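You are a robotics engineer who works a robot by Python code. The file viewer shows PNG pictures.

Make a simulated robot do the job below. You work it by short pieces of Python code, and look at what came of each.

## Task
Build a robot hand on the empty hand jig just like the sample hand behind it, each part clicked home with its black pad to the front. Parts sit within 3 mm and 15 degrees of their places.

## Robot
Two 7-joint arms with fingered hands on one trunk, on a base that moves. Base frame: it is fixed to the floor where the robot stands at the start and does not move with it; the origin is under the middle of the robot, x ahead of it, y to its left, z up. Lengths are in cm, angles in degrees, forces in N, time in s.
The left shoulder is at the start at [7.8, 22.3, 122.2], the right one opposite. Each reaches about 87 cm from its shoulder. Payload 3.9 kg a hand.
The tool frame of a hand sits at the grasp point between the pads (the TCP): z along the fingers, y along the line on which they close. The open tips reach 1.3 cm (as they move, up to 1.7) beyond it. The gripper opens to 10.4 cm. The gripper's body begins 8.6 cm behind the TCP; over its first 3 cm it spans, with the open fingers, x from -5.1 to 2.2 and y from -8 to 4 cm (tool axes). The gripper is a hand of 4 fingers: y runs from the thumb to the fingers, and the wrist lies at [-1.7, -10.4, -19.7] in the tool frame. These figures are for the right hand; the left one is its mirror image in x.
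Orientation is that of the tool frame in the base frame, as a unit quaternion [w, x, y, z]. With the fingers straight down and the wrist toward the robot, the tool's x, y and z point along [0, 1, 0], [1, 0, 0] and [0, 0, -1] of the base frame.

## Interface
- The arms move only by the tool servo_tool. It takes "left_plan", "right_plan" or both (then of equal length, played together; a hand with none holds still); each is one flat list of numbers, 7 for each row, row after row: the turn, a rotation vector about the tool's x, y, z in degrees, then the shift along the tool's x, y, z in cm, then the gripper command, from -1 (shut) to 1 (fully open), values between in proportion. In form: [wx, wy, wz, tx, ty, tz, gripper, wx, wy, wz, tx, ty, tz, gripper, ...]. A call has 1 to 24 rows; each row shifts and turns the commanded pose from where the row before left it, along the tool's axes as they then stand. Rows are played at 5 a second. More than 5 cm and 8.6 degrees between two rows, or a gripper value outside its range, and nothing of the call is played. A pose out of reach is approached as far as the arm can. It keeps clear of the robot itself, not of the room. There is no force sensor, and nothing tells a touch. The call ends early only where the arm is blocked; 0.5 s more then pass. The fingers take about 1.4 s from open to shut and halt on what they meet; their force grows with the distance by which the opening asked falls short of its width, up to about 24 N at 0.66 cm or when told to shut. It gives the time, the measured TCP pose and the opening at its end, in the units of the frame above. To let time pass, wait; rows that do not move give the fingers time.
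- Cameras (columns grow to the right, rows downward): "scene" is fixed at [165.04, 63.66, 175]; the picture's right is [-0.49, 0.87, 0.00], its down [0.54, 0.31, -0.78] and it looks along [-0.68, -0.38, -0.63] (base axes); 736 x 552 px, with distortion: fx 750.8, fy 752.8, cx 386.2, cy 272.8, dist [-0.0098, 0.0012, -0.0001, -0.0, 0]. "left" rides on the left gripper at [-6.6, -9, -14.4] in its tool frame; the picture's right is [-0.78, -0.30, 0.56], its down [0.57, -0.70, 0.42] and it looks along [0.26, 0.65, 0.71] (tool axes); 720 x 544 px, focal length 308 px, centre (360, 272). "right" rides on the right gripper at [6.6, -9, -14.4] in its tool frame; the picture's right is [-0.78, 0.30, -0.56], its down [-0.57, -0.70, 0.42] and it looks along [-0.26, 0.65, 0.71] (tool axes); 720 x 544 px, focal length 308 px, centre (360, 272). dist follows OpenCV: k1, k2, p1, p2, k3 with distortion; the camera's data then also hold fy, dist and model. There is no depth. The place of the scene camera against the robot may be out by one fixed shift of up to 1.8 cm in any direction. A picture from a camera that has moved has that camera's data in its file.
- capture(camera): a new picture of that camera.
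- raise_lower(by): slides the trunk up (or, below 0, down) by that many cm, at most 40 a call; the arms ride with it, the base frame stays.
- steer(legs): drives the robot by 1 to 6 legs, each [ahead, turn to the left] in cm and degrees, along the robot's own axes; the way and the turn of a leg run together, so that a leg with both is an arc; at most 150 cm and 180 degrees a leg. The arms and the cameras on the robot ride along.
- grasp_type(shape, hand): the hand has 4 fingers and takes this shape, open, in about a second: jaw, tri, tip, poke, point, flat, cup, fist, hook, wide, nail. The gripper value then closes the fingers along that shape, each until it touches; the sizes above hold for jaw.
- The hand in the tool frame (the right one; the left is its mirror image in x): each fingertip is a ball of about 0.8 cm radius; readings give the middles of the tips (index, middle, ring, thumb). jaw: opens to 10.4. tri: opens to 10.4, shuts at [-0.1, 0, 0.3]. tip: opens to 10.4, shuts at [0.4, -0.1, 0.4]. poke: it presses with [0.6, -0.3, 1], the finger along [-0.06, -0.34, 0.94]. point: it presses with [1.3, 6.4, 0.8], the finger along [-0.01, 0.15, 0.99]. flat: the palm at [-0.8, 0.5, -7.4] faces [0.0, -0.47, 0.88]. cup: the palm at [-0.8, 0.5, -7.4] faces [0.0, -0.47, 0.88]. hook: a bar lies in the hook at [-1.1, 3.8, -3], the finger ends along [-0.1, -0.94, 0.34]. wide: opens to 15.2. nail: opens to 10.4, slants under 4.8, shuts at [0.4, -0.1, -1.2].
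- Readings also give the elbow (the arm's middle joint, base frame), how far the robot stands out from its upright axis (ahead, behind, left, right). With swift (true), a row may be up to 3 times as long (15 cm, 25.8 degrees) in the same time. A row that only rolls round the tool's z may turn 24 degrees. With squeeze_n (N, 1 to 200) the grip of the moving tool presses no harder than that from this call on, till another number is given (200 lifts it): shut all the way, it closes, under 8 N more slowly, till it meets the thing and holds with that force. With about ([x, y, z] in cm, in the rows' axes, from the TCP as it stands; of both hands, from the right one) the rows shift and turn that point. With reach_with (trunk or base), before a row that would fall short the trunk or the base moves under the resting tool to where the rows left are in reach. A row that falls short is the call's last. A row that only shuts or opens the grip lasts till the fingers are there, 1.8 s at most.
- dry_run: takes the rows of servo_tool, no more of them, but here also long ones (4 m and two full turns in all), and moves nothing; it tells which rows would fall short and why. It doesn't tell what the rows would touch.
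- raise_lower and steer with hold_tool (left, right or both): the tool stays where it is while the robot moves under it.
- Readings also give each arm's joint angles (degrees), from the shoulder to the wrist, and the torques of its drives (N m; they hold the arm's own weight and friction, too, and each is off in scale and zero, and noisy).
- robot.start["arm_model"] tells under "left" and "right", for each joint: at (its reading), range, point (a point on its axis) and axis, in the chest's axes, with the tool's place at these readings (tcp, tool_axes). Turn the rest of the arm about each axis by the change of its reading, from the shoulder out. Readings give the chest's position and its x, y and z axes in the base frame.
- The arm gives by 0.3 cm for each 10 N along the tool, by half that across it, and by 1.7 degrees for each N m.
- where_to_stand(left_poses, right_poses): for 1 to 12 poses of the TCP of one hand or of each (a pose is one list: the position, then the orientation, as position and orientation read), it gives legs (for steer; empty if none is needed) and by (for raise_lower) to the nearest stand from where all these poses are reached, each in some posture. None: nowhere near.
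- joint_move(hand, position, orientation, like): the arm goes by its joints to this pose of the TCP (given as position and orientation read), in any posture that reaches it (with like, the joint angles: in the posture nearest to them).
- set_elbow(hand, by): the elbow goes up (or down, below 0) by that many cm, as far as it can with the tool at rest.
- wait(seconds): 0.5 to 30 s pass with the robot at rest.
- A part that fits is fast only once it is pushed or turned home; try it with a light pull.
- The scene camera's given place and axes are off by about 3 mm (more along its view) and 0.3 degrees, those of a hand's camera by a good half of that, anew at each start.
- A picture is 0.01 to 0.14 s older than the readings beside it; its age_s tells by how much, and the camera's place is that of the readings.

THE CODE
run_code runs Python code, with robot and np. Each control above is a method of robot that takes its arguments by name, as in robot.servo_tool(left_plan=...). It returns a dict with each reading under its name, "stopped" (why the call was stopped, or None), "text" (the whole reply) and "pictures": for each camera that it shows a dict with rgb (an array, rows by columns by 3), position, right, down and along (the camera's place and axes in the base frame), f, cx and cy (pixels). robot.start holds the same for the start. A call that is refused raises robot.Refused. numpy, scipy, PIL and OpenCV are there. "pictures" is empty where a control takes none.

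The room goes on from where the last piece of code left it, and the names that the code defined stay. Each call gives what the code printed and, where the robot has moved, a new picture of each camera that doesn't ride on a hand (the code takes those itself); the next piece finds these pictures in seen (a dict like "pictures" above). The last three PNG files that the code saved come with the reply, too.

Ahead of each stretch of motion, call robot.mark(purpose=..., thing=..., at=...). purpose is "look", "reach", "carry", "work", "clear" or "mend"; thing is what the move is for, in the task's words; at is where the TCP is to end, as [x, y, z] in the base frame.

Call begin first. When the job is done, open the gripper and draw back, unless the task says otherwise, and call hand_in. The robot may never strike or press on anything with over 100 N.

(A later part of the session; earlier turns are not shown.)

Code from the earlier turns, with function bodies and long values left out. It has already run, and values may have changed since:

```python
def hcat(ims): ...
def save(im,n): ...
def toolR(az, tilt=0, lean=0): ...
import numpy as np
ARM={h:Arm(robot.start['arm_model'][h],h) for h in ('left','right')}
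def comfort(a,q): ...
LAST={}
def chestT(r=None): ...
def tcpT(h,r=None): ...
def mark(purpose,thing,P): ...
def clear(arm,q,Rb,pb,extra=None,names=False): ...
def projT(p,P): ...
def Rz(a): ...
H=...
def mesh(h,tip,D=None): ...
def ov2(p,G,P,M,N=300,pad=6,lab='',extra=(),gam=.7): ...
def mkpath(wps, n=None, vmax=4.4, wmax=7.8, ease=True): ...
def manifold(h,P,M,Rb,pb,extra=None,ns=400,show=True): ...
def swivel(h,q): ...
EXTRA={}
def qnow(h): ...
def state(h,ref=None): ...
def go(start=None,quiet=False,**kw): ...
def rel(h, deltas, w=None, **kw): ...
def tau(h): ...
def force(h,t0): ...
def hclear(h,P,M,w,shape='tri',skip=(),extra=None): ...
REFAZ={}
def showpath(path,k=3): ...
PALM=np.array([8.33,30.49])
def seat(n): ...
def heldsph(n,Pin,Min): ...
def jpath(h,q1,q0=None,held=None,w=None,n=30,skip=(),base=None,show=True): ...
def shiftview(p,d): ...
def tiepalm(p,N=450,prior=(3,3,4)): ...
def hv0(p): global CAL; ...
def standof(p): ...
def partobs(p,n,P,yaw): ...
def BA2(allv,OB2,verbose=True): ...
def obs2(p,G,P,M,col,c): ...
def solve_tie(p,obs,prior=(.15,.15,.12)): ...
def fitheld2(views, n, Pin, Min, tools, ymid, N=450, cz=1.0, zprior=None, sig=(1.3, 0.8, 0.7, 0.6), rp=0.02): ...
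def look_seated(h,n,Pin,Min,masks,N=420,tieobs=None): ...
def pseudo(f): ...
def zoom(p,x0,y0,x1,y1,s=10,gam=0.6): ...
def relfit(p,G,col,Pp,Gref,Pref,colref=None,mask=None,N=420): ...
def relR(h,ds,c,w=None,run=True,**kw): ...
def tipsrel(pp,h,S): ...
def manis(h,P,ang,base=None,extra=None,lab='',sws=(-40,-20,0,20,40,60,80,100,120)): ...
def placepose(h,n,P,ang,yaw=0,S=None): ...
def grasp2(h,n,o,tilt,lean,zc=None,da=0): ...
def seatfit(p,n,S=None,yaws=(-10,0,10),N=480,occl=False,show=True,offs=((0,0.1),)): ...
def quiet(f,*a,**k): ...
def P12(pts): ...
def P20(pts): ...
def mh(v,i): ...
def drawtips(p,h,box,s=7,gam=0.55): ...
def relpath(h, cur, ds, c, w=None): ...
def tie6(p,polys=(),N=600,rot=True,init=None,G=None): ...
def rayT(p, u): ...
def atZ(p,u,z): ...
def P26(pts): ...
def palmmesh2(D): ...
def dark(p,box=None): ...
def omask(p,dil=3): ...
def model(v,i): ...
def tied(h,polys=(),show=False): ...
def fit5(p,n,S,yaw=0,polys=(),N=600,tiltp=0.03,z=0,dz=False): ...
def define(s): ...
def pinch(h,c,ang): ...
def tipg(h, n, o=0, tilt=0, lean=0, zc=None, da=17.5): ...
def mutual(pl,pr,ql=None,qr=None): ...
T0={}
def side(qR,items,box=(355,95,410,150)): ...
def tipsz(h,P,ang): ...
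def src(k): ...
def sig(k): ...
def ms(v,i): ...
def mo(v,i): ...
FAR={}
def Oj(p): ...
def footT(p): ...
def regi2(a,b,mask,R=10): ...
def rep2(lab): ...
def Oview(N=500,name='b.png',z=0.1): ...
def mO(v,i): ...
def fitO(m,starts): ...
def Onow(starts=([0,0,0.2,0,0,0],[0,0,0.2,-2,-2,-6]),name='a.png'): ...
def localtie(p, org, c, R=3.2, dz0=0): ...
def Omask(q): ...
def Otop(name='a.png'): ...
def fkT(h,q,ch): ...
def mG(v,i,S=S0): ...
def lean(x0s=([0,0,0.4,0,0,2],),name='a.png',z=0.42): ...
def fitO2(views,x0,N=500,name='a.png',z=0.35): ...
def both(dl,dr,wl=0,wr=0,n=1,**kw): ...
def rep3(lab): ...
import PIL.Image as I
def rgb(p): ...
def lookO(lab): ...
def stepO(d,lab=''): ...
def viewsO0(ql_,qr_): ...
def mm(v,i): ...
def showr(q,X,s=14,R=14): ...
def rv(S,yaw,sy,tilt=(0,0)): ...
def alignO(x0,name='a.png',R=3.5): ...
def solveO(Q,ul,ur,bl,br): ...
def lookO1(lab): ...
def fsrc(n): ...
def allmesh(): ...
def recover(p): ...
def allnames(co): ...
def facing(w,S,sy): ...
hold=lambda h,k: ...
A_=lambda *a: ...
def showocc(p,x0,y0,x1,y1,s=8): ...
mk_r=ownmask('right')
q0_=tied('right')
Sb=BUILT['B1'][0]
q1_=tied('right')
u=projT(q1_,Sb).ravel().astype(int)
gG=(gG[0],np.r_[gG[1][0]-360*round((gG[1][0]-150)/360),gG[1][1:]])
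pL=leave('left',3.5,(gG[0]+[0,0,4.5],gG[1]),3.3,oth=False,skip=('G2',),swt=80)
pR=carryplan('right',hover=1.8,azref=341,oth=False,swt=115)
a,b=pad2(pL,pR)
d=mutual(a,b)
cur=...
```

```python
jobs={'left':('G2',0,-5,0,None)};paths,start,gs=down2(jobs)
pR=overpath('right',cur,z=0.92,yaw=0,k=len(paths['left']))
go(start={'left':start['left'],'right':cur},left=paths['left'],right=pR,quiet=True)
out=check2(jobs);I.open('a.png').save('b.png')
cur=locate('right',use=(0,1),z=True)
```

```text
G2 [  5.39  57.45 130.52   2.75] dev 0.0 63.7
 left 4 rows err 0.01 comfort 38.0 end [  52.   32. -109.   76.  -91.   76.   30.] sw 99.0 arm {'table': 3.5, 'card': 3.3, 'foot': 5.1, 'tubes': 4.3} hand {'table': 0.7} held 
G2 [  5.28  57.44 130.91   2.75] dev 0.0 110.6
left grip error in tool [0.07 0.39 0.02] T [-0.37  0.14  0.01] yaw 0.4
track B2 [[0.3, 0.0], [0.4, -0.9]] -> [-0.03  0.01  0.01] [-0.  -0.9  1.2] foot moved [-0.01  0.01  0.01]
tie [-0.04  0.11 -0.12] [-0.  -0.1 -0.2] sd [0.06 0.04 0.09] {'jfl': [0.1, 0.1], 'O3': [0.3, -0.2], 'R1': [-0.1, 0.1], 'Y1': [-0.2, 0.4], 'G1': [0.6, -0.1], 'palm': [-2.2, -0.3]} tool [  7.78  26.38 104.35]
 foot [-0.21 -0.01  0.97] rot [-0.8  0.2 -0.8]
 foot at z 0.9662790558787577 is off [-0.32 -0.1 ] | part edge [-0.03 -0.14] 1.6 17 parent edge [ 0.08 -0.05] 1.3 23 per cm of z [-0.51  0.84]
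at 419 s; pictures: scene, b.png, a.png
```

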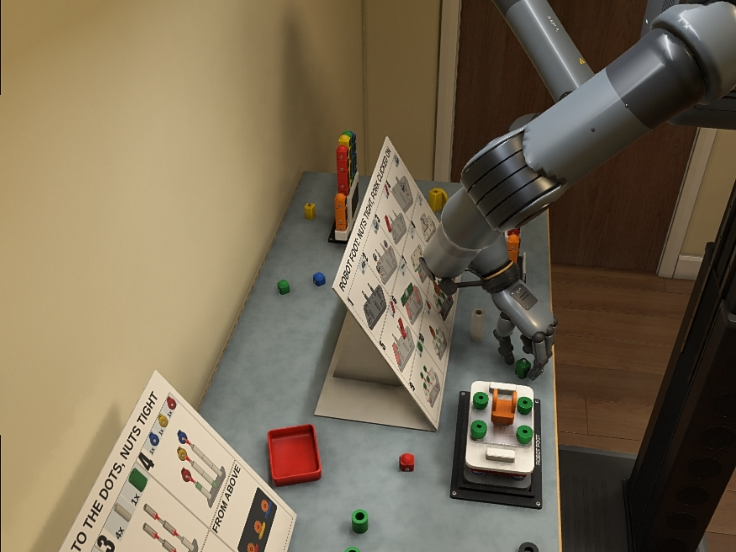

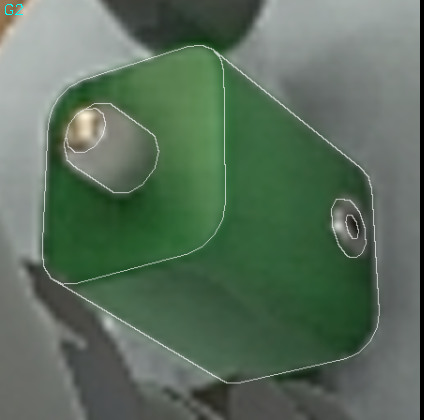

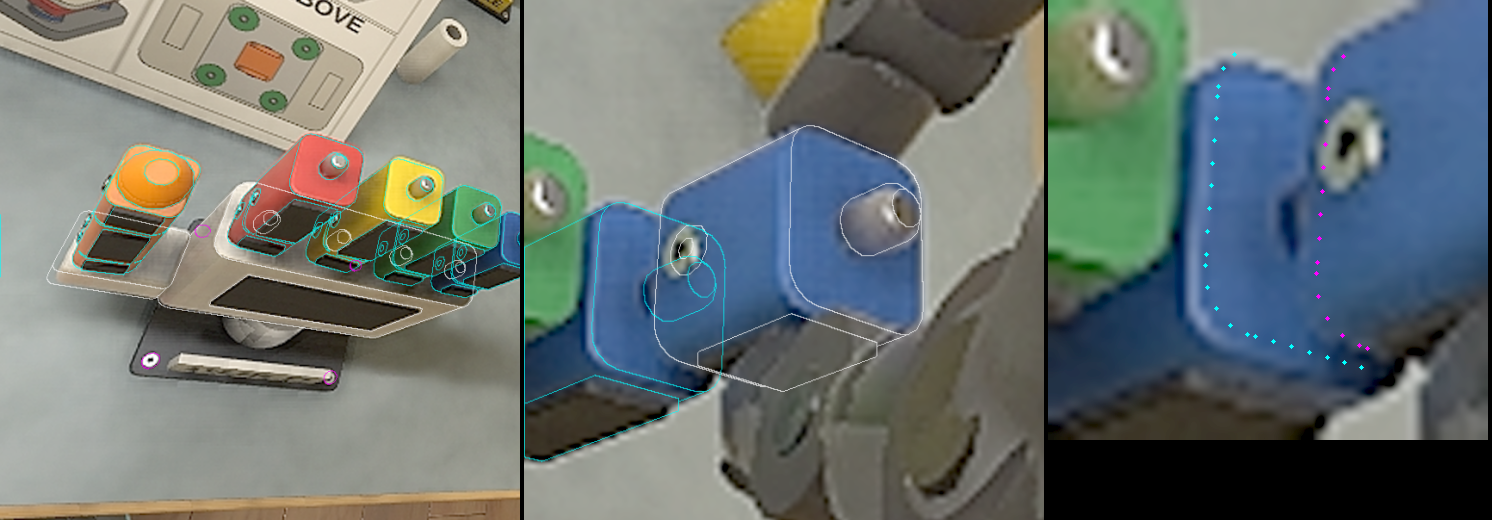

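```python
q=bare(q0_);Sb=BUILT['B1'][0]
e0=projT(q,rivX(BUILT['B0'][0],Rz(1),-1)).ravel();u0,_=findriv(q,e0,5);q['cx']+=(u0-e0)[0];q['cy']+=(u0-e0)[1]
e1=projT(q,rivX(Sb,Rz(0),-1)).ravel();u1,_=findriv(q,e1,3);print(u0-e0,u1-e1)
save(ov2(q,mesh(3.35),Sb,Rz(180),N=1100,pad=14,gam=0.6,extra=[(mesh(1.6),BUILT['B0'][0],Rz(181),(0,255,255)),(mesh(4.0),BUILT['G1'][0],Rz(181),(255,0,255))]),'a.png')
```

```text
[-0.69 -4.07] [ 0.97 -0.83]
at 419 s; pictures: a.png
```

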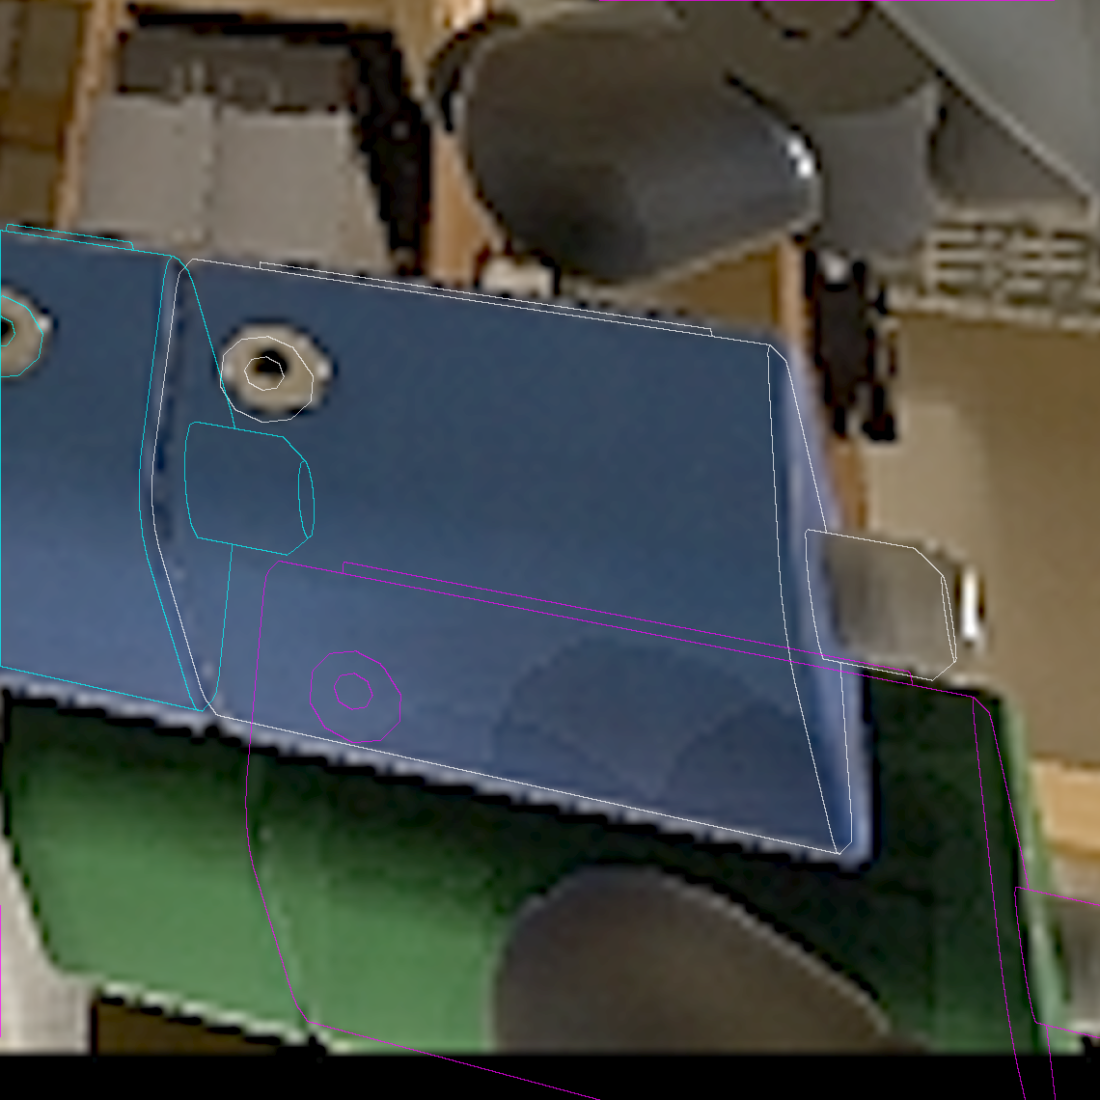

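```python
F=enter('right',(-0.16,-0.03,0.97),zend=0.4);cur=locate('right',use=(0,1));I.fromarray(TILES[-1]).save('b.png')
```

```text
enter F [ 0.1 -0.6 -0. ] tcp [ 0.39 -0.13 -0.52] w 1.43 [0.04, -1.52, 0.29]
track B2 [[0.4, -0.8], [1.4, -0.6]] -> [-0.04  0.01  0.02] [-2.5 -0.5  0.3] foot moved [-0.03 -0.04  0.02]
tie [-0.16  0.13 -0.05] [-0.3 -0.1 -0.5] sd [0.06 0.03 0.08] {'jfl': [-0.1, -0.4], 'jfr': [1.5, 1.0], 'O3': [0.3, 0.0], 'R1': [-0.1, 0.3], 'Y1': [-0.3, 0.3], 'G1': [0.4, -0.3], 'palm': [-2.3, -0.7]} tool [  7.91  26.28 103.94]
 foot [-0.07 -0.07  0.57] rot [ 1.5 -0.3 -1.9]
at 420 s; pictures: scene, a.png, b.png
```

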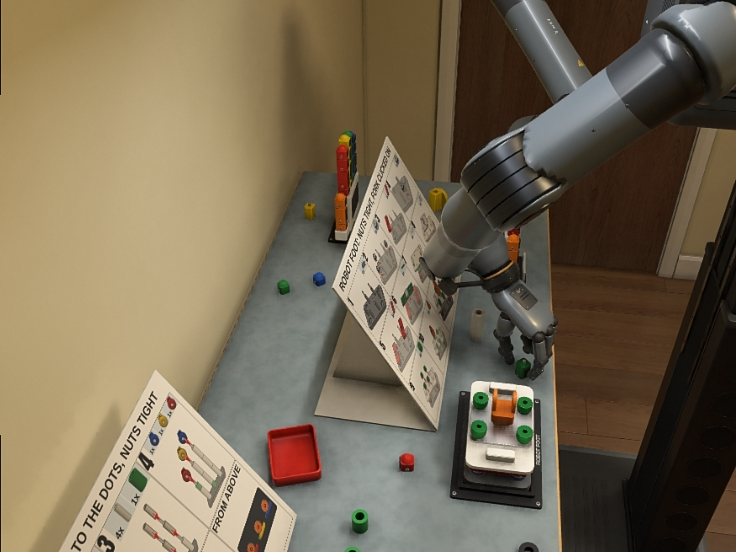

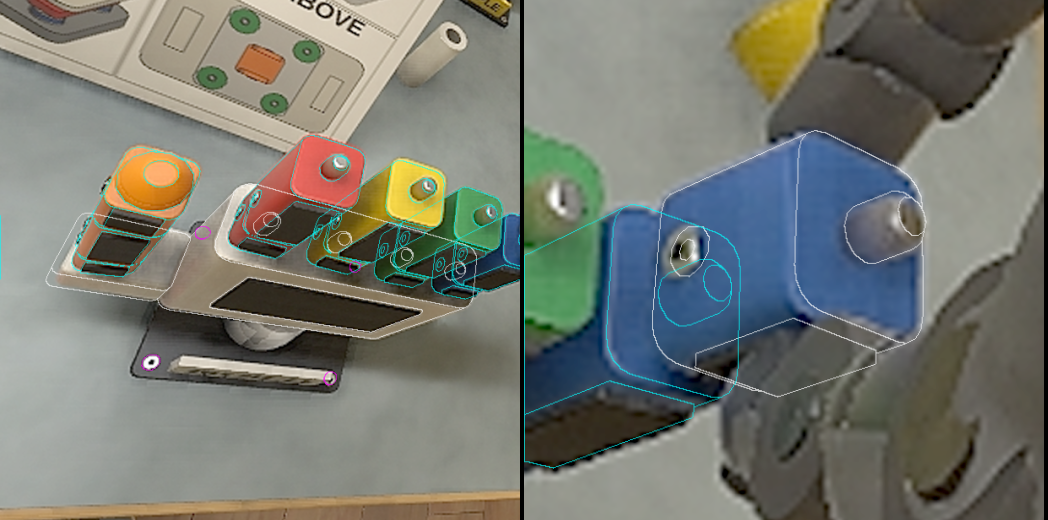

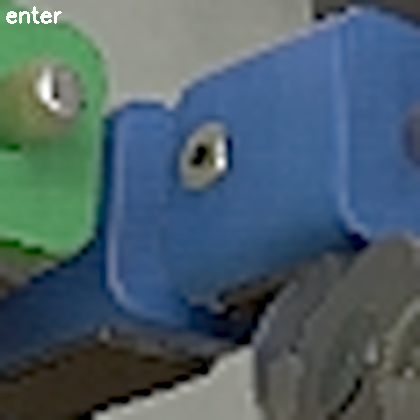

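```python
rel('right',[(0.03,0.04,-0.14),(0.04,0.05,-0.3)]);seam('right','B2','on');F=force('right',T0['right'])
if F[2]>-2.5:
    F=home('right',0.25,k=22);qa_=tied('right')
save(hcat(TILES[-4:]),'a.png')
```

```text
on F [ 0.4 -0.3 -0.4] tcp [ 0.32 -0.07 -0.85] w 1.43 [0.04, -1.52, 0.29]
press F [-0.4  0.6 -8.3] tcp [ 0.29  0.09 -1.11] w 1.46 [-0.13, -1.63, 0.31]
at 421 s; pictures: scene, a.png
```

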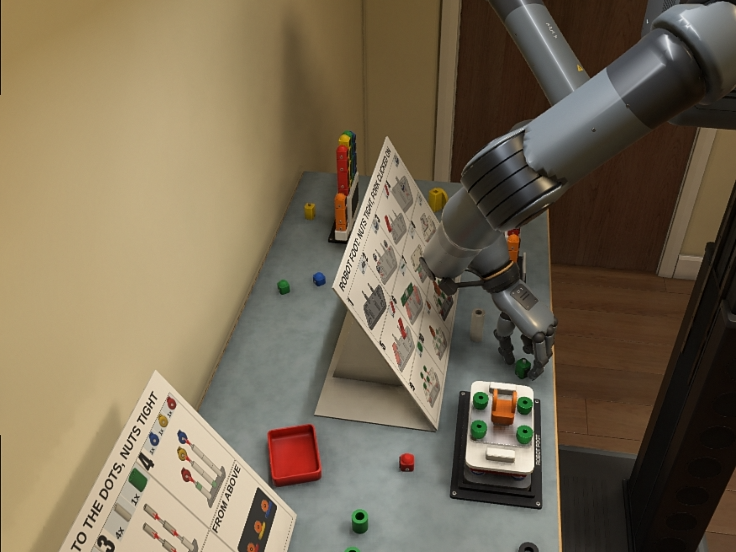

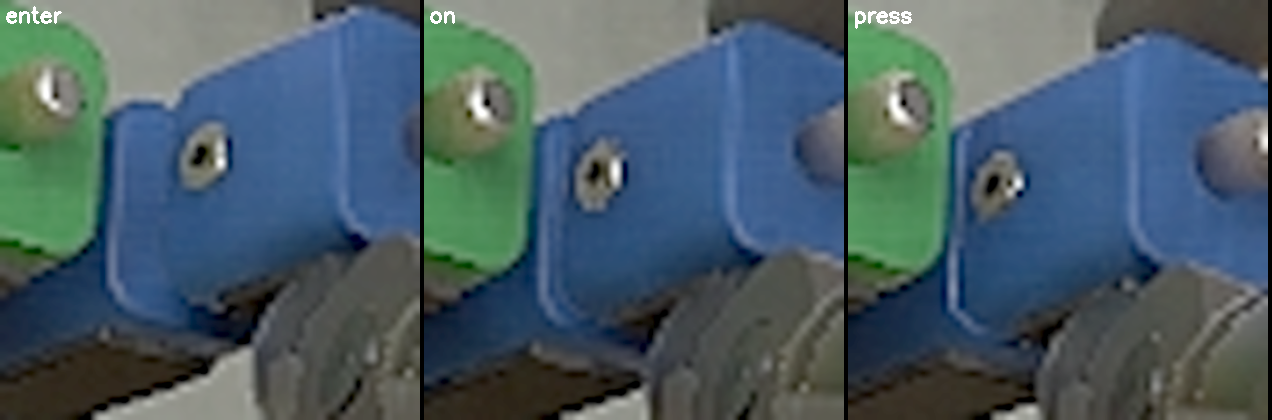

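```python
define('''
def finishpart(h,yaw,refs,more=0.0):
    n=HELD[h][0]
    if more: rel(h,[(0,0,-more)]);seam(h,n,'more')
    qa=bare(tied(h));letgo(h,yaw);qb=bare(tied(h));S=BUILT[n][0];sy=np.sign(camT(qa)[1]-S[1]);R=[BUILT[k][0]+[0,0,H[k]+0.4] for k in refs]
    print('after release: rivet',studdz(qa,qb,S+[0,sy,0.6],R,r=0.4),'top',studdz(qa,qb,S+[0,0,H[n]+0.35],R,r=0.5));t=TILES[-2:]
    v,_=stackfit(n[0],cams=(h,),hand=h,z=0.0,N=420,name='b.png');save(hcat(t+[np.array(I.open('b.png').convert('RGB'))]),'a.png');return v
''')
v=finishpart('right',0.,('G1',),more=0.1)
```

```text
more F [-2.1  1.4 -8.5] tcp [ 0.25  0.1  -1.14] w 1.49 [-0.13, -1.63, 0.31]
open F [ 0.2 -0.2  0.4] tcp [ 0.19  0.08 -1.35] w 3.51 [-0.07, -2.58, 0.3]
after release: rivet (0.06, 0.04) top (0.08, 0.02)
finger B foot [-0.    0.12  0.14] lean [-1.1 -2.3] yaw -11.5 top off [-0.23  0.26  0.14] cost 124
at 423 s; pictures: scene, b.png, a.png
```

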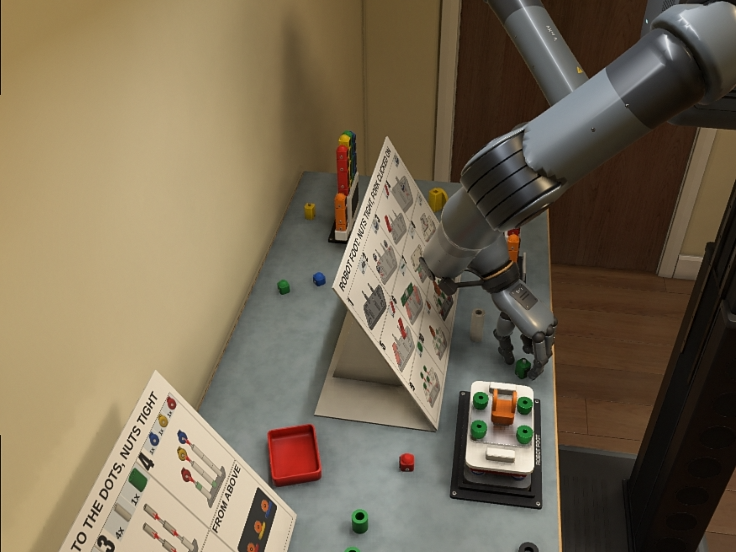

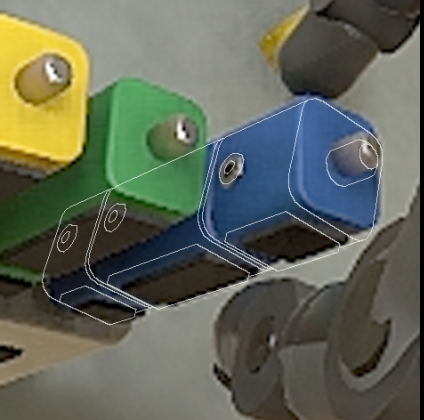

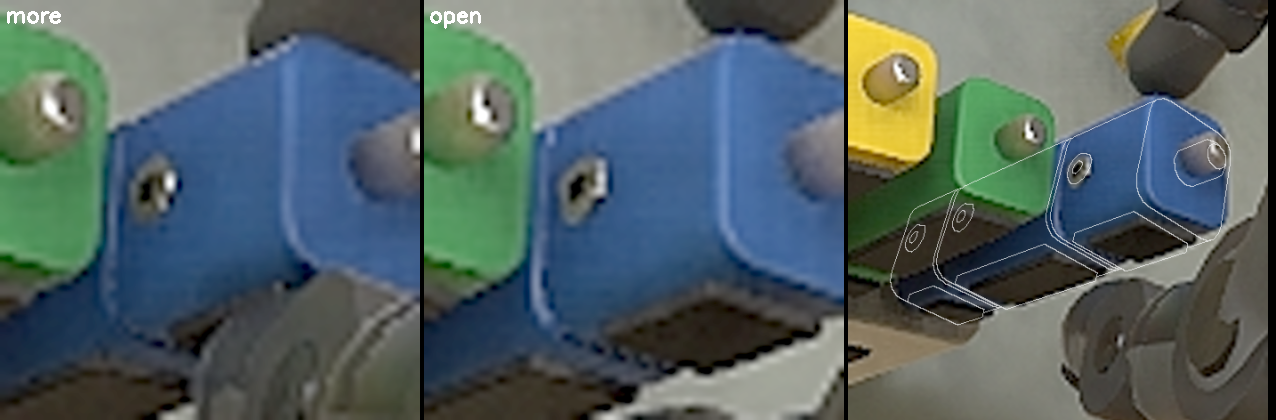

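```python
q=tieall('right',skip='B');qq=bare(q)
def fingerov(q,k,N=800,yaws=None,pad=6):
    ns=[n for n in sorted(BUILT) if n[0]==k];n=ns[-1];y=lambda m:(yaws or {}).get(m,BUILT[m][1])
    return ov2(bare(q),mesh(H[n],n[1]=='3'),BUILT[n][0],Rz(180+y(n)),N=N,pad=pad,gam=0.6,extra=[(mesh(H[m]),BUILT[m][0],Rz(180+y(m)),(0,255,255)) for m in ns[-2:-1]])
save(hcat([fingerov(q,'B',N=700,pad=18),fingerov(q,'B',N=700,yaws={'B2':-8,'B1':-8},pad=18)]),'a.png')
```

```text
tie [ 0.02  0.11 -0.18] [-0.1 -0.1 -0.3] sd [0.06 0.03 0.09] {'jfl': [0.1, 0.1], 'O3': [0.4, -0.2], 'R1': [-0.1, 0.1], 'Y1': [-0.3, 0.3], 'G1': [0.8, -0.1], 'palm': [-2.7, -0.3]} tool [  7.97  26.4  102.86]
at 423 s; pictures: a.png
```

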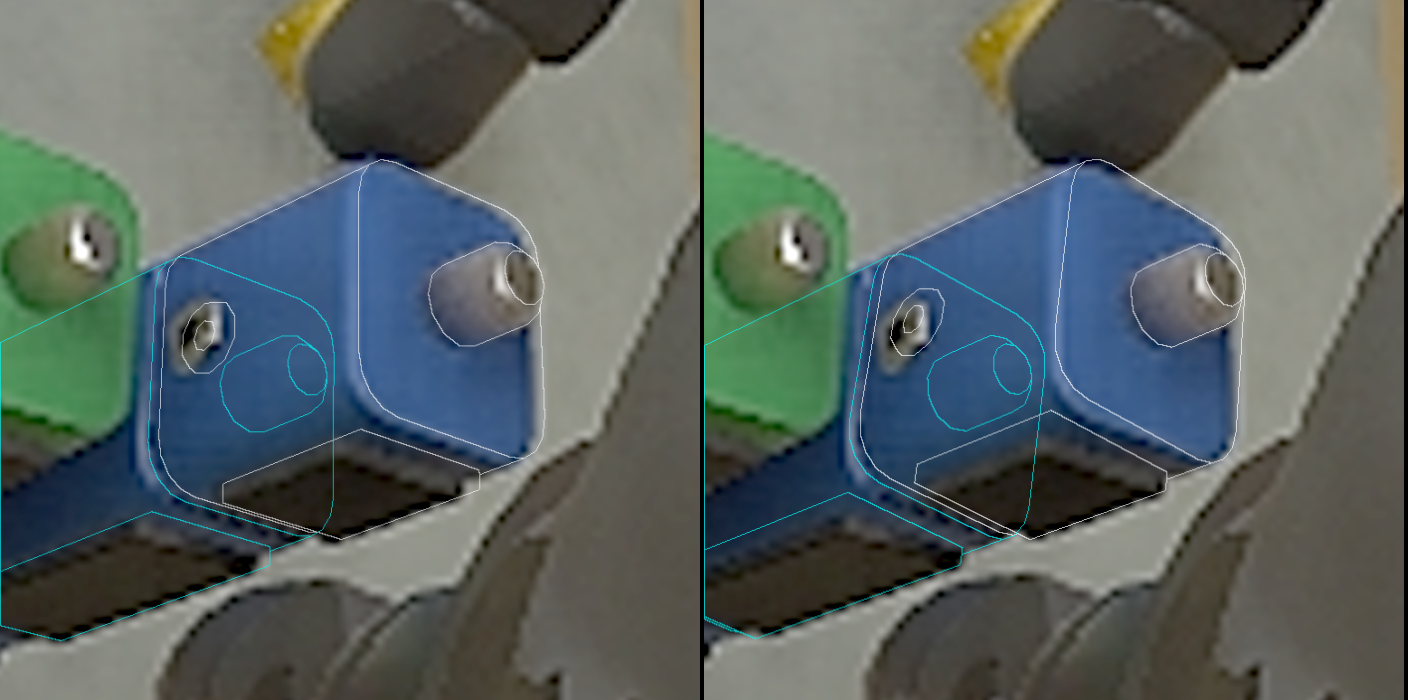

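```python
BUILT['B2']=(BUILT['B2'][0],-1.5)
out=check2(jobs)
if np.abs(out['left'][2]).max()>0.25: rel('left',[(*out['left'][2]*0.6,2.8)]);out=check2(jobs)
shut2(jobs,out,sq=18)
FB=baseAt(21.3)
for n,h in (('Y2','right'),('G3','left'),('B3','left'),('G3','right'),('B3','right')):
    FAR[n,h]=tsearch(n,h,FB,opts=(0,180),tilts=(-10,-5,0,5),leans=(-20,-10,0,10,20),ns=40,top=3)
print(qnow('right').round(0))
```

```text
G2 [  5.28  57.44 131.29   2.75] dev 0.0 105.4
left grip error in tool [0.08 0.39 0.05] T [-0.38  0.13 -0.02] yaw 0.4
G2 [  5.41  57.56 132.06   2.75] dev 0.0 101.0
left grip error in tool [-0.1   0.01 -0.06] T [0.05 0.09 0.06] yaw 0.8
tips [-0.76  1.46  0.4 ] [ 0.32 -1.6   0.28] w 1.67
held G2 d [ 0.18  0.16 -0.  ] [-2.9  0.2  5.1] costs [(32, 5), (32, 5), (32, 6)] | bottom rel seat [ -3.2   28.29 -17.07] rot [ -0.3   3.2 -52.9]
 in hand: shift [0.2  0.25 0.  ] turn [ 1.5 -2.7 -5. ] tips in part [[1.58, 0.09, 1.68], [-1.67, -0.07, 1.66]]
Y2 r o180+ t0 l-10 az423 sw105 arm 1.7wa hand 1.7wa cf56 [ 35.  56. -91.  79.  15.   7.  27.]
Y2 r o180- t0 l-10 az423 sw126 arm 1.7wa hand 1.7wa cf27 [ 50.  56. -98.  84. 137.  -3. -83.]
G3 l o0- t-5 l0 az-31 sw108 arm 1.3ca hand 1.3wa cf25 [  57.   31. -122.   74.  -26.  -29.  132.]
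G3 l o0+ t5 l10 az-31 sw130 arm 1.5wa hand 1.5wa cf6 [  72.   17. -122.   74. -158.   39.  -83.]
B3 l o0+ t0 l-20 az-26 sw106 arm 4.6ca hand 0.5lo cf24 [  55.   32. -102.   73. -140.   14. -110.]
B3 l o0- t5 l-20 az-27 sw116 arm 3.3ca hand 0.4lo cf18 [  64.   27. -129.   74.  -22.  -11.  151.]
B3 l o180- t5 l0 az152 sw78 arm 0.9wa hand 0.9wa cf19 [  53.   -4.  -90.   41.   84.  -84. -150.]
G3 r o0+ t0 l10 az-69 sw96 arm 4.8wa hand 2.3lo cf22 [  57.   -1.  -98.   43. -138.   75.  -31.]
G3 r o180- t5 l-10 az111 sw34 arm 1.1wa hand 1.2sa cf33 [ 27.  10. -47.  64.  63. -57. -87.]
B3 r o0+ t0 l-10 az-66 sw81 arm 3.7ca hand 4.0sa cf18 [  50.   -1.  -87.   44. -146.   92.  -48.]
B3 r o180- t5 l10 az114 sw133 arm 1.4wa hand 1.5wa cf25 [  70.   13. -118.   61.  139.  -37.  -84.]
B3 r o180+ t5 l10 az114 sw110 arm 1.3wa hand 1.5wa cf25 [  62.   16. -122.   47.  -29.   43.   74.]
[  85.   24. -125.  129. -142.   96.  -26.]
at 425 s; pictures: scene, a.png
```

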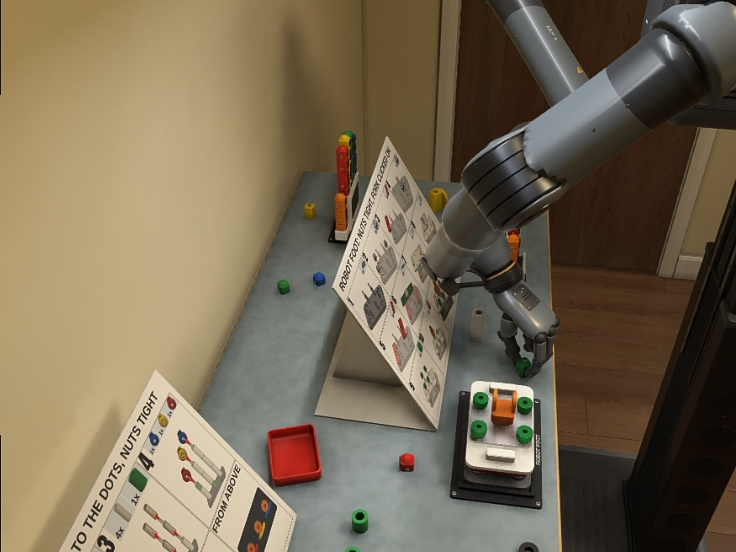

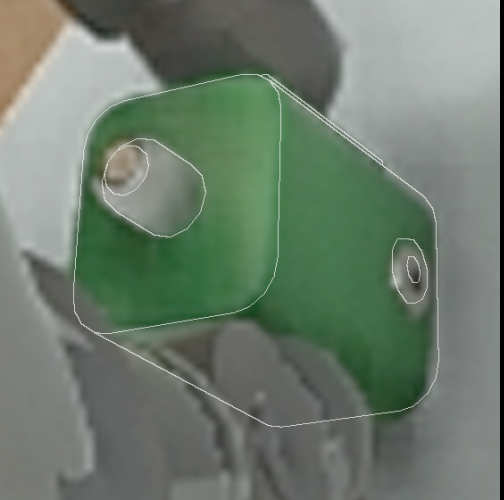

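```python
FAR['Y2','right']=tsearch('Y2','right',FB,opts=(0,180),tilts=(-5,0,5),leans=(-22,-16,-12,20,28,36),ns=60,top=4)
FAR['G3','left']=tsearch('G3','left',FB,opts=(0,),tilts=(-14,-10,-6),leans=(-4,0,4,8,12),ns=80,top=3)
FAR['B3','left']=tsearch('B3','left',FB,opts=(0,),tilts=(-4,0,4,8),leans=(-24,-20,-16,-12,-8),ns=80,top=3)
for n,t,l in (('B3',0,-20),('B3',0,-14),('B3',4,-14),('G3',-8,4)):
    P,ang=tipg('left',n,0,t,l);print(n,t,l,{k:round(v,1) for k,v in hclear('left',P,toolR(*ang),3.0,'tip',skip=(n,)).items() if v<4})
```

```text
Y2 r o180+ t0 l-16 az422 sw95 arm 2.4sa hand 2.4sa cf62 [ 24.  56. -78.  82.  17.   3.  13.]
Y2 r o180- t-5 l-16 az423 sw108 arm 2.7sa hand 2.7sa cf35 [ 30.  57. -73.  84. 129.  -9. -93.]
G3 l o0- t-6 l0 az-31 sw110 arm 1.4wa hand 1.4wa cf24 [  58.   30. -123.   74.  -29.  -29.  136.]
G3 l o0+ t-6 l-4 az-31 sw79 arm 1.0wa hand 1.0wa cf8 [  35.   35.  -72.   74. -156.   21. -135.]
B3 l o0+ t8 l-12 az-27 sw119 arm 3.9st hand 1.0lo cf27 [  67.   23. -114.   73. -137.   22. -101.]
B3 l o0- t4 l-20 az-27 sw115 arm 3.1ca hand 0.4lo cf19 [  63.   28. -128.   74.  -25.  -11.  152.]
B3 0 -20 {'table': 0.3, 'loose': 0.5}
B3 0 -14 {'table': 0.3, 'card': 3.5, 'strut': 3.4, 'loose': 1.0}
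B3 4 -14 {'table': 0.2, 'strut': 3.9, 'loose': 0.9}
G3 -8 4 {'table': 0.0, 'wall': 2.1}
at 425 s; pictures: none, as the robot has not moved
```

```python
dY=tsearch('Y2','right',FB,opts=(180,),tilts=(-4,),leans=(-16,),ns=200,top=2)
Rb,pb=FB;P,ang=dY[0]['P'],dY[0]['ang'];q=manifold('right',P,toolR(*ang),Rb,pb,EXTRA,500,False);sw=swivel('right',q);D=clear(ARM['right'],q,Rb,pb,EXTRA,names=True);c=np.min([v for k,v in D.items() if k!='table'],0)
o=np.argsort(q[:,4])
for j in o[::len(o)//18]: print(q[j].round(0),'sw',sw[j].round(0),'c',c[j].round(1),min((k for k in D if k!='table'),key=lambda k:D[k][j]),'cf',comfort(ARM['right'],q[j]).round(0))
```

```text
Y2 r o180+ t-4 l-16 az422 sw103 arm 2.6sa hand 2.6sa cf61 [ 28.  57. -84.  83.  39.   7.  -5.]
Y2 r o180- t-4 l-16 az422 sw112 arm 2.6sa hand 2.6sa cf28 [ 34.  58. -78.  84. 136.  -7. -98.]
[  47.   55.  -96.   72. -163.  -15. -148.] sw 129.0 c 2.6 sample cf 1.0
[  47.   55.  -96.   72. -162.  -15. -148.] sw 129.0 c 2.6 sample cf 2.0
[  19.  -22.   69.   71. -159.   77.   44.] sw -41.0 c 1.9 self cf 1.0
[  54.   53. -109.   68. -140.  -20. -163.] sw 138.0 c 2.6 sample cf 9.0
[  57.   51. -116.   67. -130.  -23. -168.] sw 143.0 c 2.6 sample cf 4.0
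[  60.   49. -122.   66. -123.  -26. -171.] sw 148.0 c 2.6 sample cf 1.0
[  1.  28. -17.  63. -88.  41.  71.] sw 44.0 c 2.6 sample cf 51.0
[  8.  43. -44.  65. -57.  26.  64.] sw 69.0 c 2.6 sample cf 63.0
[ 14.  49. -59.  68. -36.  19.  54.] sw 80.0 c 2.6 sample cf 66.0
[  67.  -13.  132.   70.  -25.  -76. -154.] sw -108.0 c 2.6 sample cf 10.0
[ 23.  54. -77.  77.   6.  11.  24.] sw 95.0 c 2.6 sample cf 67.0
[ 28.  57. -83.  83.  37.   7.  -3.] sw 102.0 c 2.6 sample cf 61.0
[ 30.  57. -86.  85.  50.   7. -14.] sw 105.0 c 2.6 sample cf 59.0
[ -2.  26. -17.  85.  66. -44. -79.] sw 39.0 c 2.0 sample cf 49.0
[ 42.  58. -98.  88.  83.  10. -39.] sw 120.0 c 1.3 sample cf 49.0
[  65.   48. -133.   87.  103.   30.  -35.] sw 154.0 c 1.4 sample cf 14.0
[  38.   57.  -82.   81.  154.   -8. -113.] sw 117.0 c 2.6 sample cf 10.0
[ 64. -18. 143.  79. 160.  78.  10.] sw -98.0 c 2.2 sample cf 4.0
[ 61. -20. 139.  79. 163.  79.  12.] sw -94.0 c 2.3 sample cf 1.0
at 425 s; pictures: none, as the robot has not moved
```

```python
d=dict(dY[0]);d['ang']=d['ang']-[360,0,0];d['q']=q[np.abs(q-[11,46,-52,66,-46,22,59]).sum(1).argmin()];dY2=d;print(d['q'].round(0),d['ang'])
fY=farplan('right','Y2',d,(48,9.5,100),ang_up=(55,-4,-14));showpath(fY['path'],1)
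sR=state('right',-19);up=(sR[0]+[2,-5,7.5],sR[1])
pR=mkpath([(sR[0],sR[1],3.4),(sR[0]+[0,0,2.2],sR[1],3.4),(sR[0]+[0.3,-1,4.5],sR[1],3.4),(up[0],up[1],3.4)],n=5);pR=[(sR[0]+[0,0,0.7],toolR(*sR[1]),3.4)]+pR[1:] if False else pR
q1=simcheck('right',qnow('right'),pR,chestT(),(*tcpT('right'),3.4))[-1];print(rowclr('right',pR));showpath(pR,1)
r=jpath('right',fY['q'],q0=q1,w=3.4)
```

```text
[ 11.  46. -52.  67. -46.  22.  59.] [ 62.46  -9.07 -13.82]
plan right 4 rows cost 5.0 {'err': 0.01, 'arm': 2.8, 'hand': 1.17, 'handmin': 2.66, 'comfort': 49.0, 'sw': 102.0, 'len': 13.0} [ 11.  78. -56.  95. -48.  13.  85.]
  pre [ 26.7   9.9 100. ] [ 55.  -4. -14.] q [ 11.  78. -56.  95. -48.  13.  85.] sw 102.0 drive {'sample': 2.5, 'wall': 3.4}
(50,17,92|62,-9,-14) > (49,14,95|60,-7,-14) > (48,11,99|57,-5,-14) > (48,10,100|55,-4,-14)
 right 5 rows err 0.01 comfort 0.0 end [ 101.   41. -129.  144. -140.   90.  -29.] sw 127.0 arm {'built': 3.7, 'self': 1.3} hand {'built': -0.02} held 
[-0.0, 1.3, 2.9, 4.7, 6.0]
(8,26,105|-20,-6,-9) > (8,26,107|-20,-6,-9) > (9,24,109|-20,-6,-9) > (10,22,110|-20,-6,-9) > (10,21,111|-20,-6,-9)
jpath right dq [-90.  37.  73. -49.  92. -77. 114.] off 17.2 sink 0.0 arm {'card': 5.8, 'built': 4.5, 'self': 2.3} hand {'card': 3.7, 'built': 1.1}
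at 425 s; pictures: none, as the robot has not moved
```

```python
for end in ((17,17,106),(20,15,105)):
    pR=[(sR[0]+[0.1,0,0.8],toolR(*sR[1]),3.5)]+mkpath([(sR[0]+[0.1,0,0.8],sR[1],3.5),(sR[0]+[0.1,-0.2,2.6],sR[1],3.5),(sR[0]+[1.5,-3,3.8],sR[1],3.4),(A_(*end),sR[1]+[8,0,0],3.4)],vmax=3.8)
    q1=simcheck('right',qnow('right'),pR,chestT(),(*tcpT('right'),3.4))[-1];print(rowclr('right',pR));showpath(pR,1)
    r=jpath('right',fY['q'],q0=q1,w=3.4)
    if end[0]==17: pRa=pR
n,Pin,Min=HELD['left'];REFAZ['left']=149
sL=state('left',149);pL=mkpath([(sL[0],sL[1],0),(sL[0]+[0,0,3],sL[1],0),(A_(6,52,99),sL[1]+[15,0,0],0),(A_(7,46,105),sL[1]+[30,0,0],0)],n=len(pRa))
simcheck('left',qnow('left'),pL,chestT(),(*tcpT('left'),2.),skip=('G2',),held=HELD['left']);mutual(pL,pRa);
```

```text
right 7 rows err 0.01 comfort 4.0 end [ 104.   44. -143.  134. -155.   72.  -35.] sw 154.0 arm {'built': 3.2, 'self': 3.2} hand {'built': 0.02} held 
[0.1, 0.6, 1.6, 3.0, 5.0, 7.1, 8.5]
(8,26,104|-20,-6,-9) > (8,26,106|-20,-6,-9) > (9,24,107|-20,-6,-9) > (11,21,107|-19,-6,-9) > (14,19,107|-17,-6,-9) > (16,18,106|-14,-6,-9) > (17,17,106|-12,-6,-9)
jpath right dq [-92.  34.  87. -39. 107. -59. 119.] off 18.8 sink 0.1 arm {'card': 5.8, 'built': -1.4} hand {'card': 3.6, 'built': -1.6}
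 right 8 rows err 0.01 comfort 2.0 end [ 104.   46. -145.  129. -157.   66.  -37.] sw 158.0 arm {'built': 3.2, 'self': 3.2} hand {'built': 0.02} held 
[0.1, 0.6, 1.6, 3.1, 5.2, 7.7, 9.8, 11.2]
(8,26,104|-20,-6,-9) > (8,26,106|-20,-6,-9) > (9,24,107|-20,-6,-9) > (11,21,107|-20,-6,-9) > (14,19,107|-18,-6,-9) > (17,17,106|-16,-6,-9) > (19,16,105|-13,-6,-9) > (20,15,105|-12,-6,-9)
jpath right dq [-93.  33.  90. -34. 109. -53. 121.] off 19.5 sink 1.4 arm {'card': 5.6, 'built': -2.2} hand {'card': 3.2, 'built': -2.0}
 left 7 rows err 0.01 comfort 35.0 end [ 63.  40. -94.  97. -72.  79.  63.] sw 89.0 arm {'table': 5.7, 'card': 4.1, 'tubes': 4.6} hand {'table': 1.22} held {'table': 2.1, 'foot': 4.1}
arms apart: min 11.2 at row 6 end 11.2
at 425 s; pictures: none, as the robot has not moved
```

```python
refit(('left',))
pL=carryplan('left',hover=1.7,azref=199,oth=False,swt=90)
qsL=simcheck('left',qnow('left'),pL,chestT(),(*tcpT('left'),2.),skip=('G2',),held=HELD['left']);print(rowclr('left',pL))
S=seat('G2')
W=waitpose('right',[S+[1.1,0,0.4],S+[1.1,0,1.3],S+[1.1,0,-0.5]],(pL[-1][0]-[0,0,1.7],pL[-1][1]),qsL[-1],np.arange(6,24,2),np.arange(10,26,2),np.arange(94,108,2),(-160,-145,-130,-115),tls=((-3,-25),(-3,-12),(10,-20),(-15,-20)),near=(A_(20,14,102),-140),top=10,mask=mk_r)
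```

```text
held G2 d [ 0.   -0.01 -0.02] [0.3 0.2 0.6] costs [(32, 1), (32, 1), (32, 1)] | bottom rel seat [ -3.18  28.27 -17.05] rot [ -0.5   3.  -53.5]
 in hand: shift [ 0.01 -0.02 -0.02] turn [ 0.1  0.3 -0.6] tips in part [[1.59, 0.11, 1.68], [-1.65, -0.09, 1.64]]
plan left 10 rows cost 16.1 {'err': 0.01, 'arm': 3.1, 'hand': 0.0, 'handmin': 0.45, 'comfort': 35.0, 'sw': 81.0, 'len': 38.0} [ 66.  18. -90.  79. -68.  67.  87.]
   from [149.  -5.  -2.] to [203.  -2.  -3.]
(6,54,92|159,-8,1) > (7,49,99|174,-10,5) > (9,42,105|-172,-8,3) > (9,33,107|-161,-4,-1) > (8,29,106|-157,-2,-3)
 left 10 rows err 0.01 comfort 35.0 end [ 66.  18. -90.  79. -68.  67.  87.] sw 81.0 arm {'table': 5.4, 'card': 3.1, 'tubes': 3.7, 'built': 5.4} hand {'table': 1.16, 'built': 1.75} held {'table': 1.9, 'foot': 5.0, 'tubes': 5.7, 'built': 0.8}
[10.2, 9.9, 9.2, 8.2, 7.1, 6.2, 4.4, 3.4, 3.1, 1.8]
at 425 s; pictures: a.png
```

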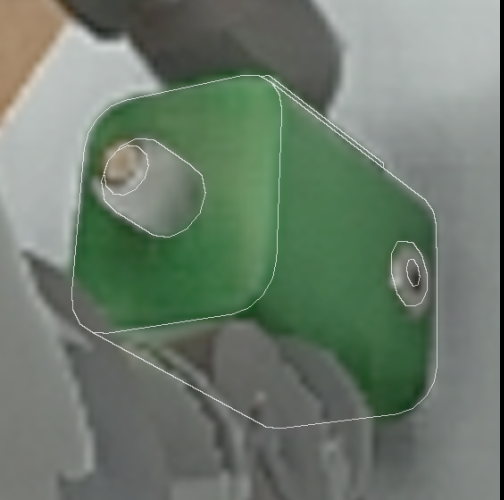

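```python
pL=carryplan('left',hover=3.8,azref=199,oth=False,swt=90)
sR=state('right',-19)
pR=[(sR[0]+[0.1,0,0.8],toolR(*sR[1]),3.5)]+mkpath([(sR[0]+[0.1,0,0.8],sR[1],3.5),(sR[0]+[0.1,-0.2,2.6],sR[1],3.5),(sR[0]+[1.5,-3,3.8],sR[1]+[-6,0,0],3.4),(A_(15,17,106),A_(-55,-5,-10),3.3),(A_(19,12,104),A_(-100,-4,-12),3.3),(A_(21,10,103),A_(-150,-4,-12),3.3)],vmax=3.8)
simcheck('right',qnow('right'),pR,chestT(),(*tcpT('right'),3.4));print(rowclr('right',pR)[:6])
best=None
for k in (0,2,4,6):
    pk=hold('left',k)+pL;a,b=pad2(pk,pR);print(k,end=' ');d=mutual(a,b)
    if d.min()>4.5 and best is None: best=(a,b)
simcheck('left',qnow('left'),pL,chestT(),(*tcpT('left'),2.),skip=('G2',),held=HELD['left']);
if best and dry2(left=best[0],right=best[1]):
    mark('carry',label('G2'),pL[-1][0]-[0,0,3.8]);go(left=best[0],right=best[1]);refit(('left',),name='b.png');cur=locate('left',use=None)
```

```text
plan left 10 rows cost 15.8 {'err': 0.01, 'arm': 3.8, 'hand': 0.16, 'handmin': 0.98, 'comfort': 34.0, 'sw': 81.0, 'len': 38.0} [ 67.  19. -89.  82. -68.  68.  89.]
   from [149.  -5.  -2.] to [203.  -2.  -3.]
(5,55,92|156,-6,-1) > (6,49,99|170,-9,2) > (7,42,104|-176,-10,3) > (9,34,107|-163,-5,1) > (8,29,108|-157,-2,-3)
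 right 20 rows err 0.01 comfort 9.0 end [  72.   58. -110.   74.  -72.   89.  -12.] sw 120.0 arm {'built': 3.2, 'self': 3.3} hand {'built': 0.02} held 
[0.1, 0.7, 1.6, 2.8, 4.1, 5.6]
0 arms apart: min -3.7 at row 9 end 12.1
2 arms apart: min -0.6 at row 10 end 12.1
4 arms apart: min 2.6 at row 13 end 12.1
6 arms apart: min 6.0 at row 14 end 12.1
 left 10 rows err 0.01 comfort 34.0 end [ 67.  19. -89.  82. -68.  68.  89.] sw 81.0 arm {'table': 5.6, 'card': 3.7, 'tubes': 4.2} hand {'table': 1.2} held {'table': 2.1, 'foot': 4.6, 'built': 2.2}
dry: every row is in reach |  | 
left P[  8.16  29.02 108.09] ang[-157.    -1.8   -2.5] w1.41 sw81 q[ 67.  19. -89.  82. -68.  68.  90.] zc146.1 {} err[-0.24  0.04  0.23] [-0.  -0.2  0.1]
right P[ 21.11   9.74 103.08] ang[-149.8   -3.8  -11.5] w3.31 sw119 q[  71.   58. -108.   74.  -73.   89.  -12.] zc146.1 {} err[ 0.11 -0.26  0.08] [-0.3 -0.4  0.2]
held G2 d [-0.11 -0.06  0.03] [ 2.5 -2.  -2.5] costs [(41, -2), (41, -2), (42, -2)] | bottom rel seat [-0.18  0.17  3.97] rot [ 2.9 -1.7  2.4]
 in hand: shift [-0.17 -0.13  0.03] turn [-2.9  1.5  2.3] tips in part [[1.61, 0.16, 1.76], [-1.56, -0.28, 1.54]]
tie [ 0.01  0.   -0.13] [-0.  -0.1  0. ] sd [0.06 0.04 0.14] {'jbl': [0.2, -0.0], 'jbr': [-0.1, 0.0], 'O3': [-0.2, 0.2], 'R1': [-0.1, -0.2], 'Y1': [0.3, 0.0]} tool [  8.17  28.95 107.93]
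 foot [-0.16  0.17  3.84] rot [ 2.8 -1.9  2.4]
at 430 s; pictures: scene, b.png, a.png
```

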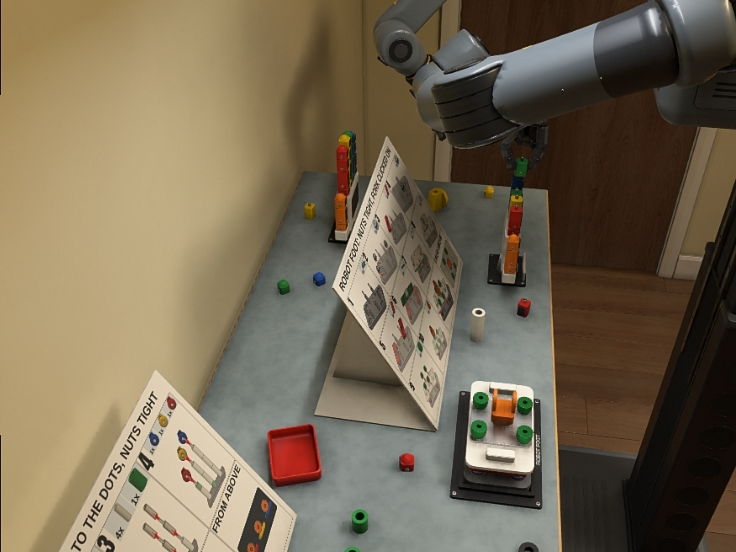

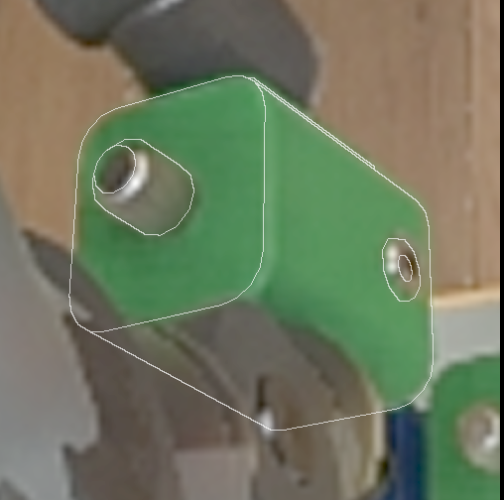

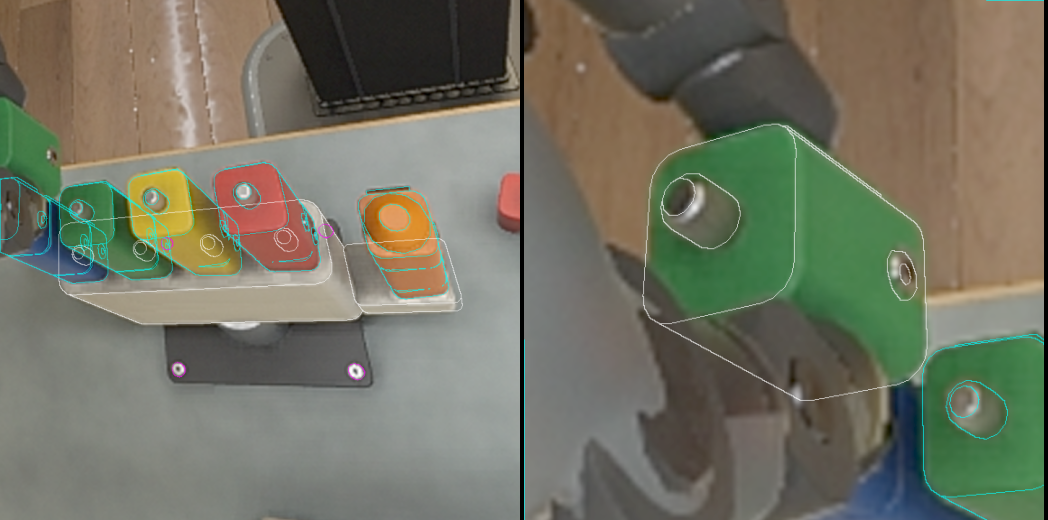

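```python
define('''
def capavg(k=4):
    ss=[capS() for _ in range(k)];s=dict(ss[0]);s['rgb']=np.mean([x['rgb'] for x in ss],0).round().astype(np.uint8);return s
def scenecheck(h,cur,refs=('R','Y'),name='b.png',apply=True):
    # the held part in the scene camera, tied to the tops of other fingers; moves it along the hand camera's ray
    n,Pin,Min=HELD[h];P,M=cur;c=P+M@Pin;s=shiftview(capavg(),-SBS2);d,e1,e2=basis(s,c);sh=[];ts=[]
    for k in refs:
        G,S=stack(k);near=[(*stack(j),np.eye(3)) for j in 'ORYGB' if stack(j) and stack(j)[1][1]>S[1]+1]
        m=addocc(s,near,1) if near else dict(s,occ=np.zeros(s['rgb'].shape[:2]))
        v,cst=fit2([m],k,lambda v,i:(G,S+v[0]*e1+v[1]*e2,np.eye(3)),np.zeros(2),[0.06]*2,prior=(1,1),sig=(1.3,0.7,0.7),ss=5);sh.append(v);ts.append((G,S+v[0]*e1+v[1]*e2,np.eye(3),(0,255,255)))
    t=np.mean(sh,0);s=shiftview(s,-(t[0]*e1+t[1]*e2));G=mesh(H[n],n[1]=='3')
    m=addocc(scenemask(s,h,(P,M),c+[0,0,H[n]/2]),nearer(s,n,c),1)
    v,cst=fit2([m],n[0],lambda v,i:(G,c+v[0]*e1+v[1]*e2,M@Min),np.zeros(2),[0.06]*2,prior=(1,1),sig=(1.3,0.7,0.7),ss=5)
    r=basis(QT[h],c)[0];A=np.array([r@e1,r@e2]);k=(A@v)/(A@A);print('scene ties',np.round(sh,2).tolist(),'part',v.round(2),'-> along ray',round(k,2),(k*r).round(2),'left over',(v-k*A).round(2))
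    save(ov2(bare(s),G,c+v[0]*e1+v[1]*e2,M@Min,N=600,pad=16,gam=0.7,extra=[(a,b-t[0]*e1-t[1]*e2,R_,col) for a,b,R_,col in ts]),name)
    if apply: HELD[h]=(n,Pin+M.T@(0.7*k*r),Min);REFPIC[h]=(REFPIC[h][0],REFPIC[h][1]+M.T@(0.7*k*r),REFPIC[h][2])
    return k*r
''')
scenecheck('left',cur,refs=('O','R'),apply=False)
```

```text
scene ties [[-0.01, -0.18], [-0.08, -0.19]] part [-0.03 -0.02] -> along ray 0.01 [-0. -0. -0.] left over [-0.03 -0.02]
at 430 s; pictures: b.png
```

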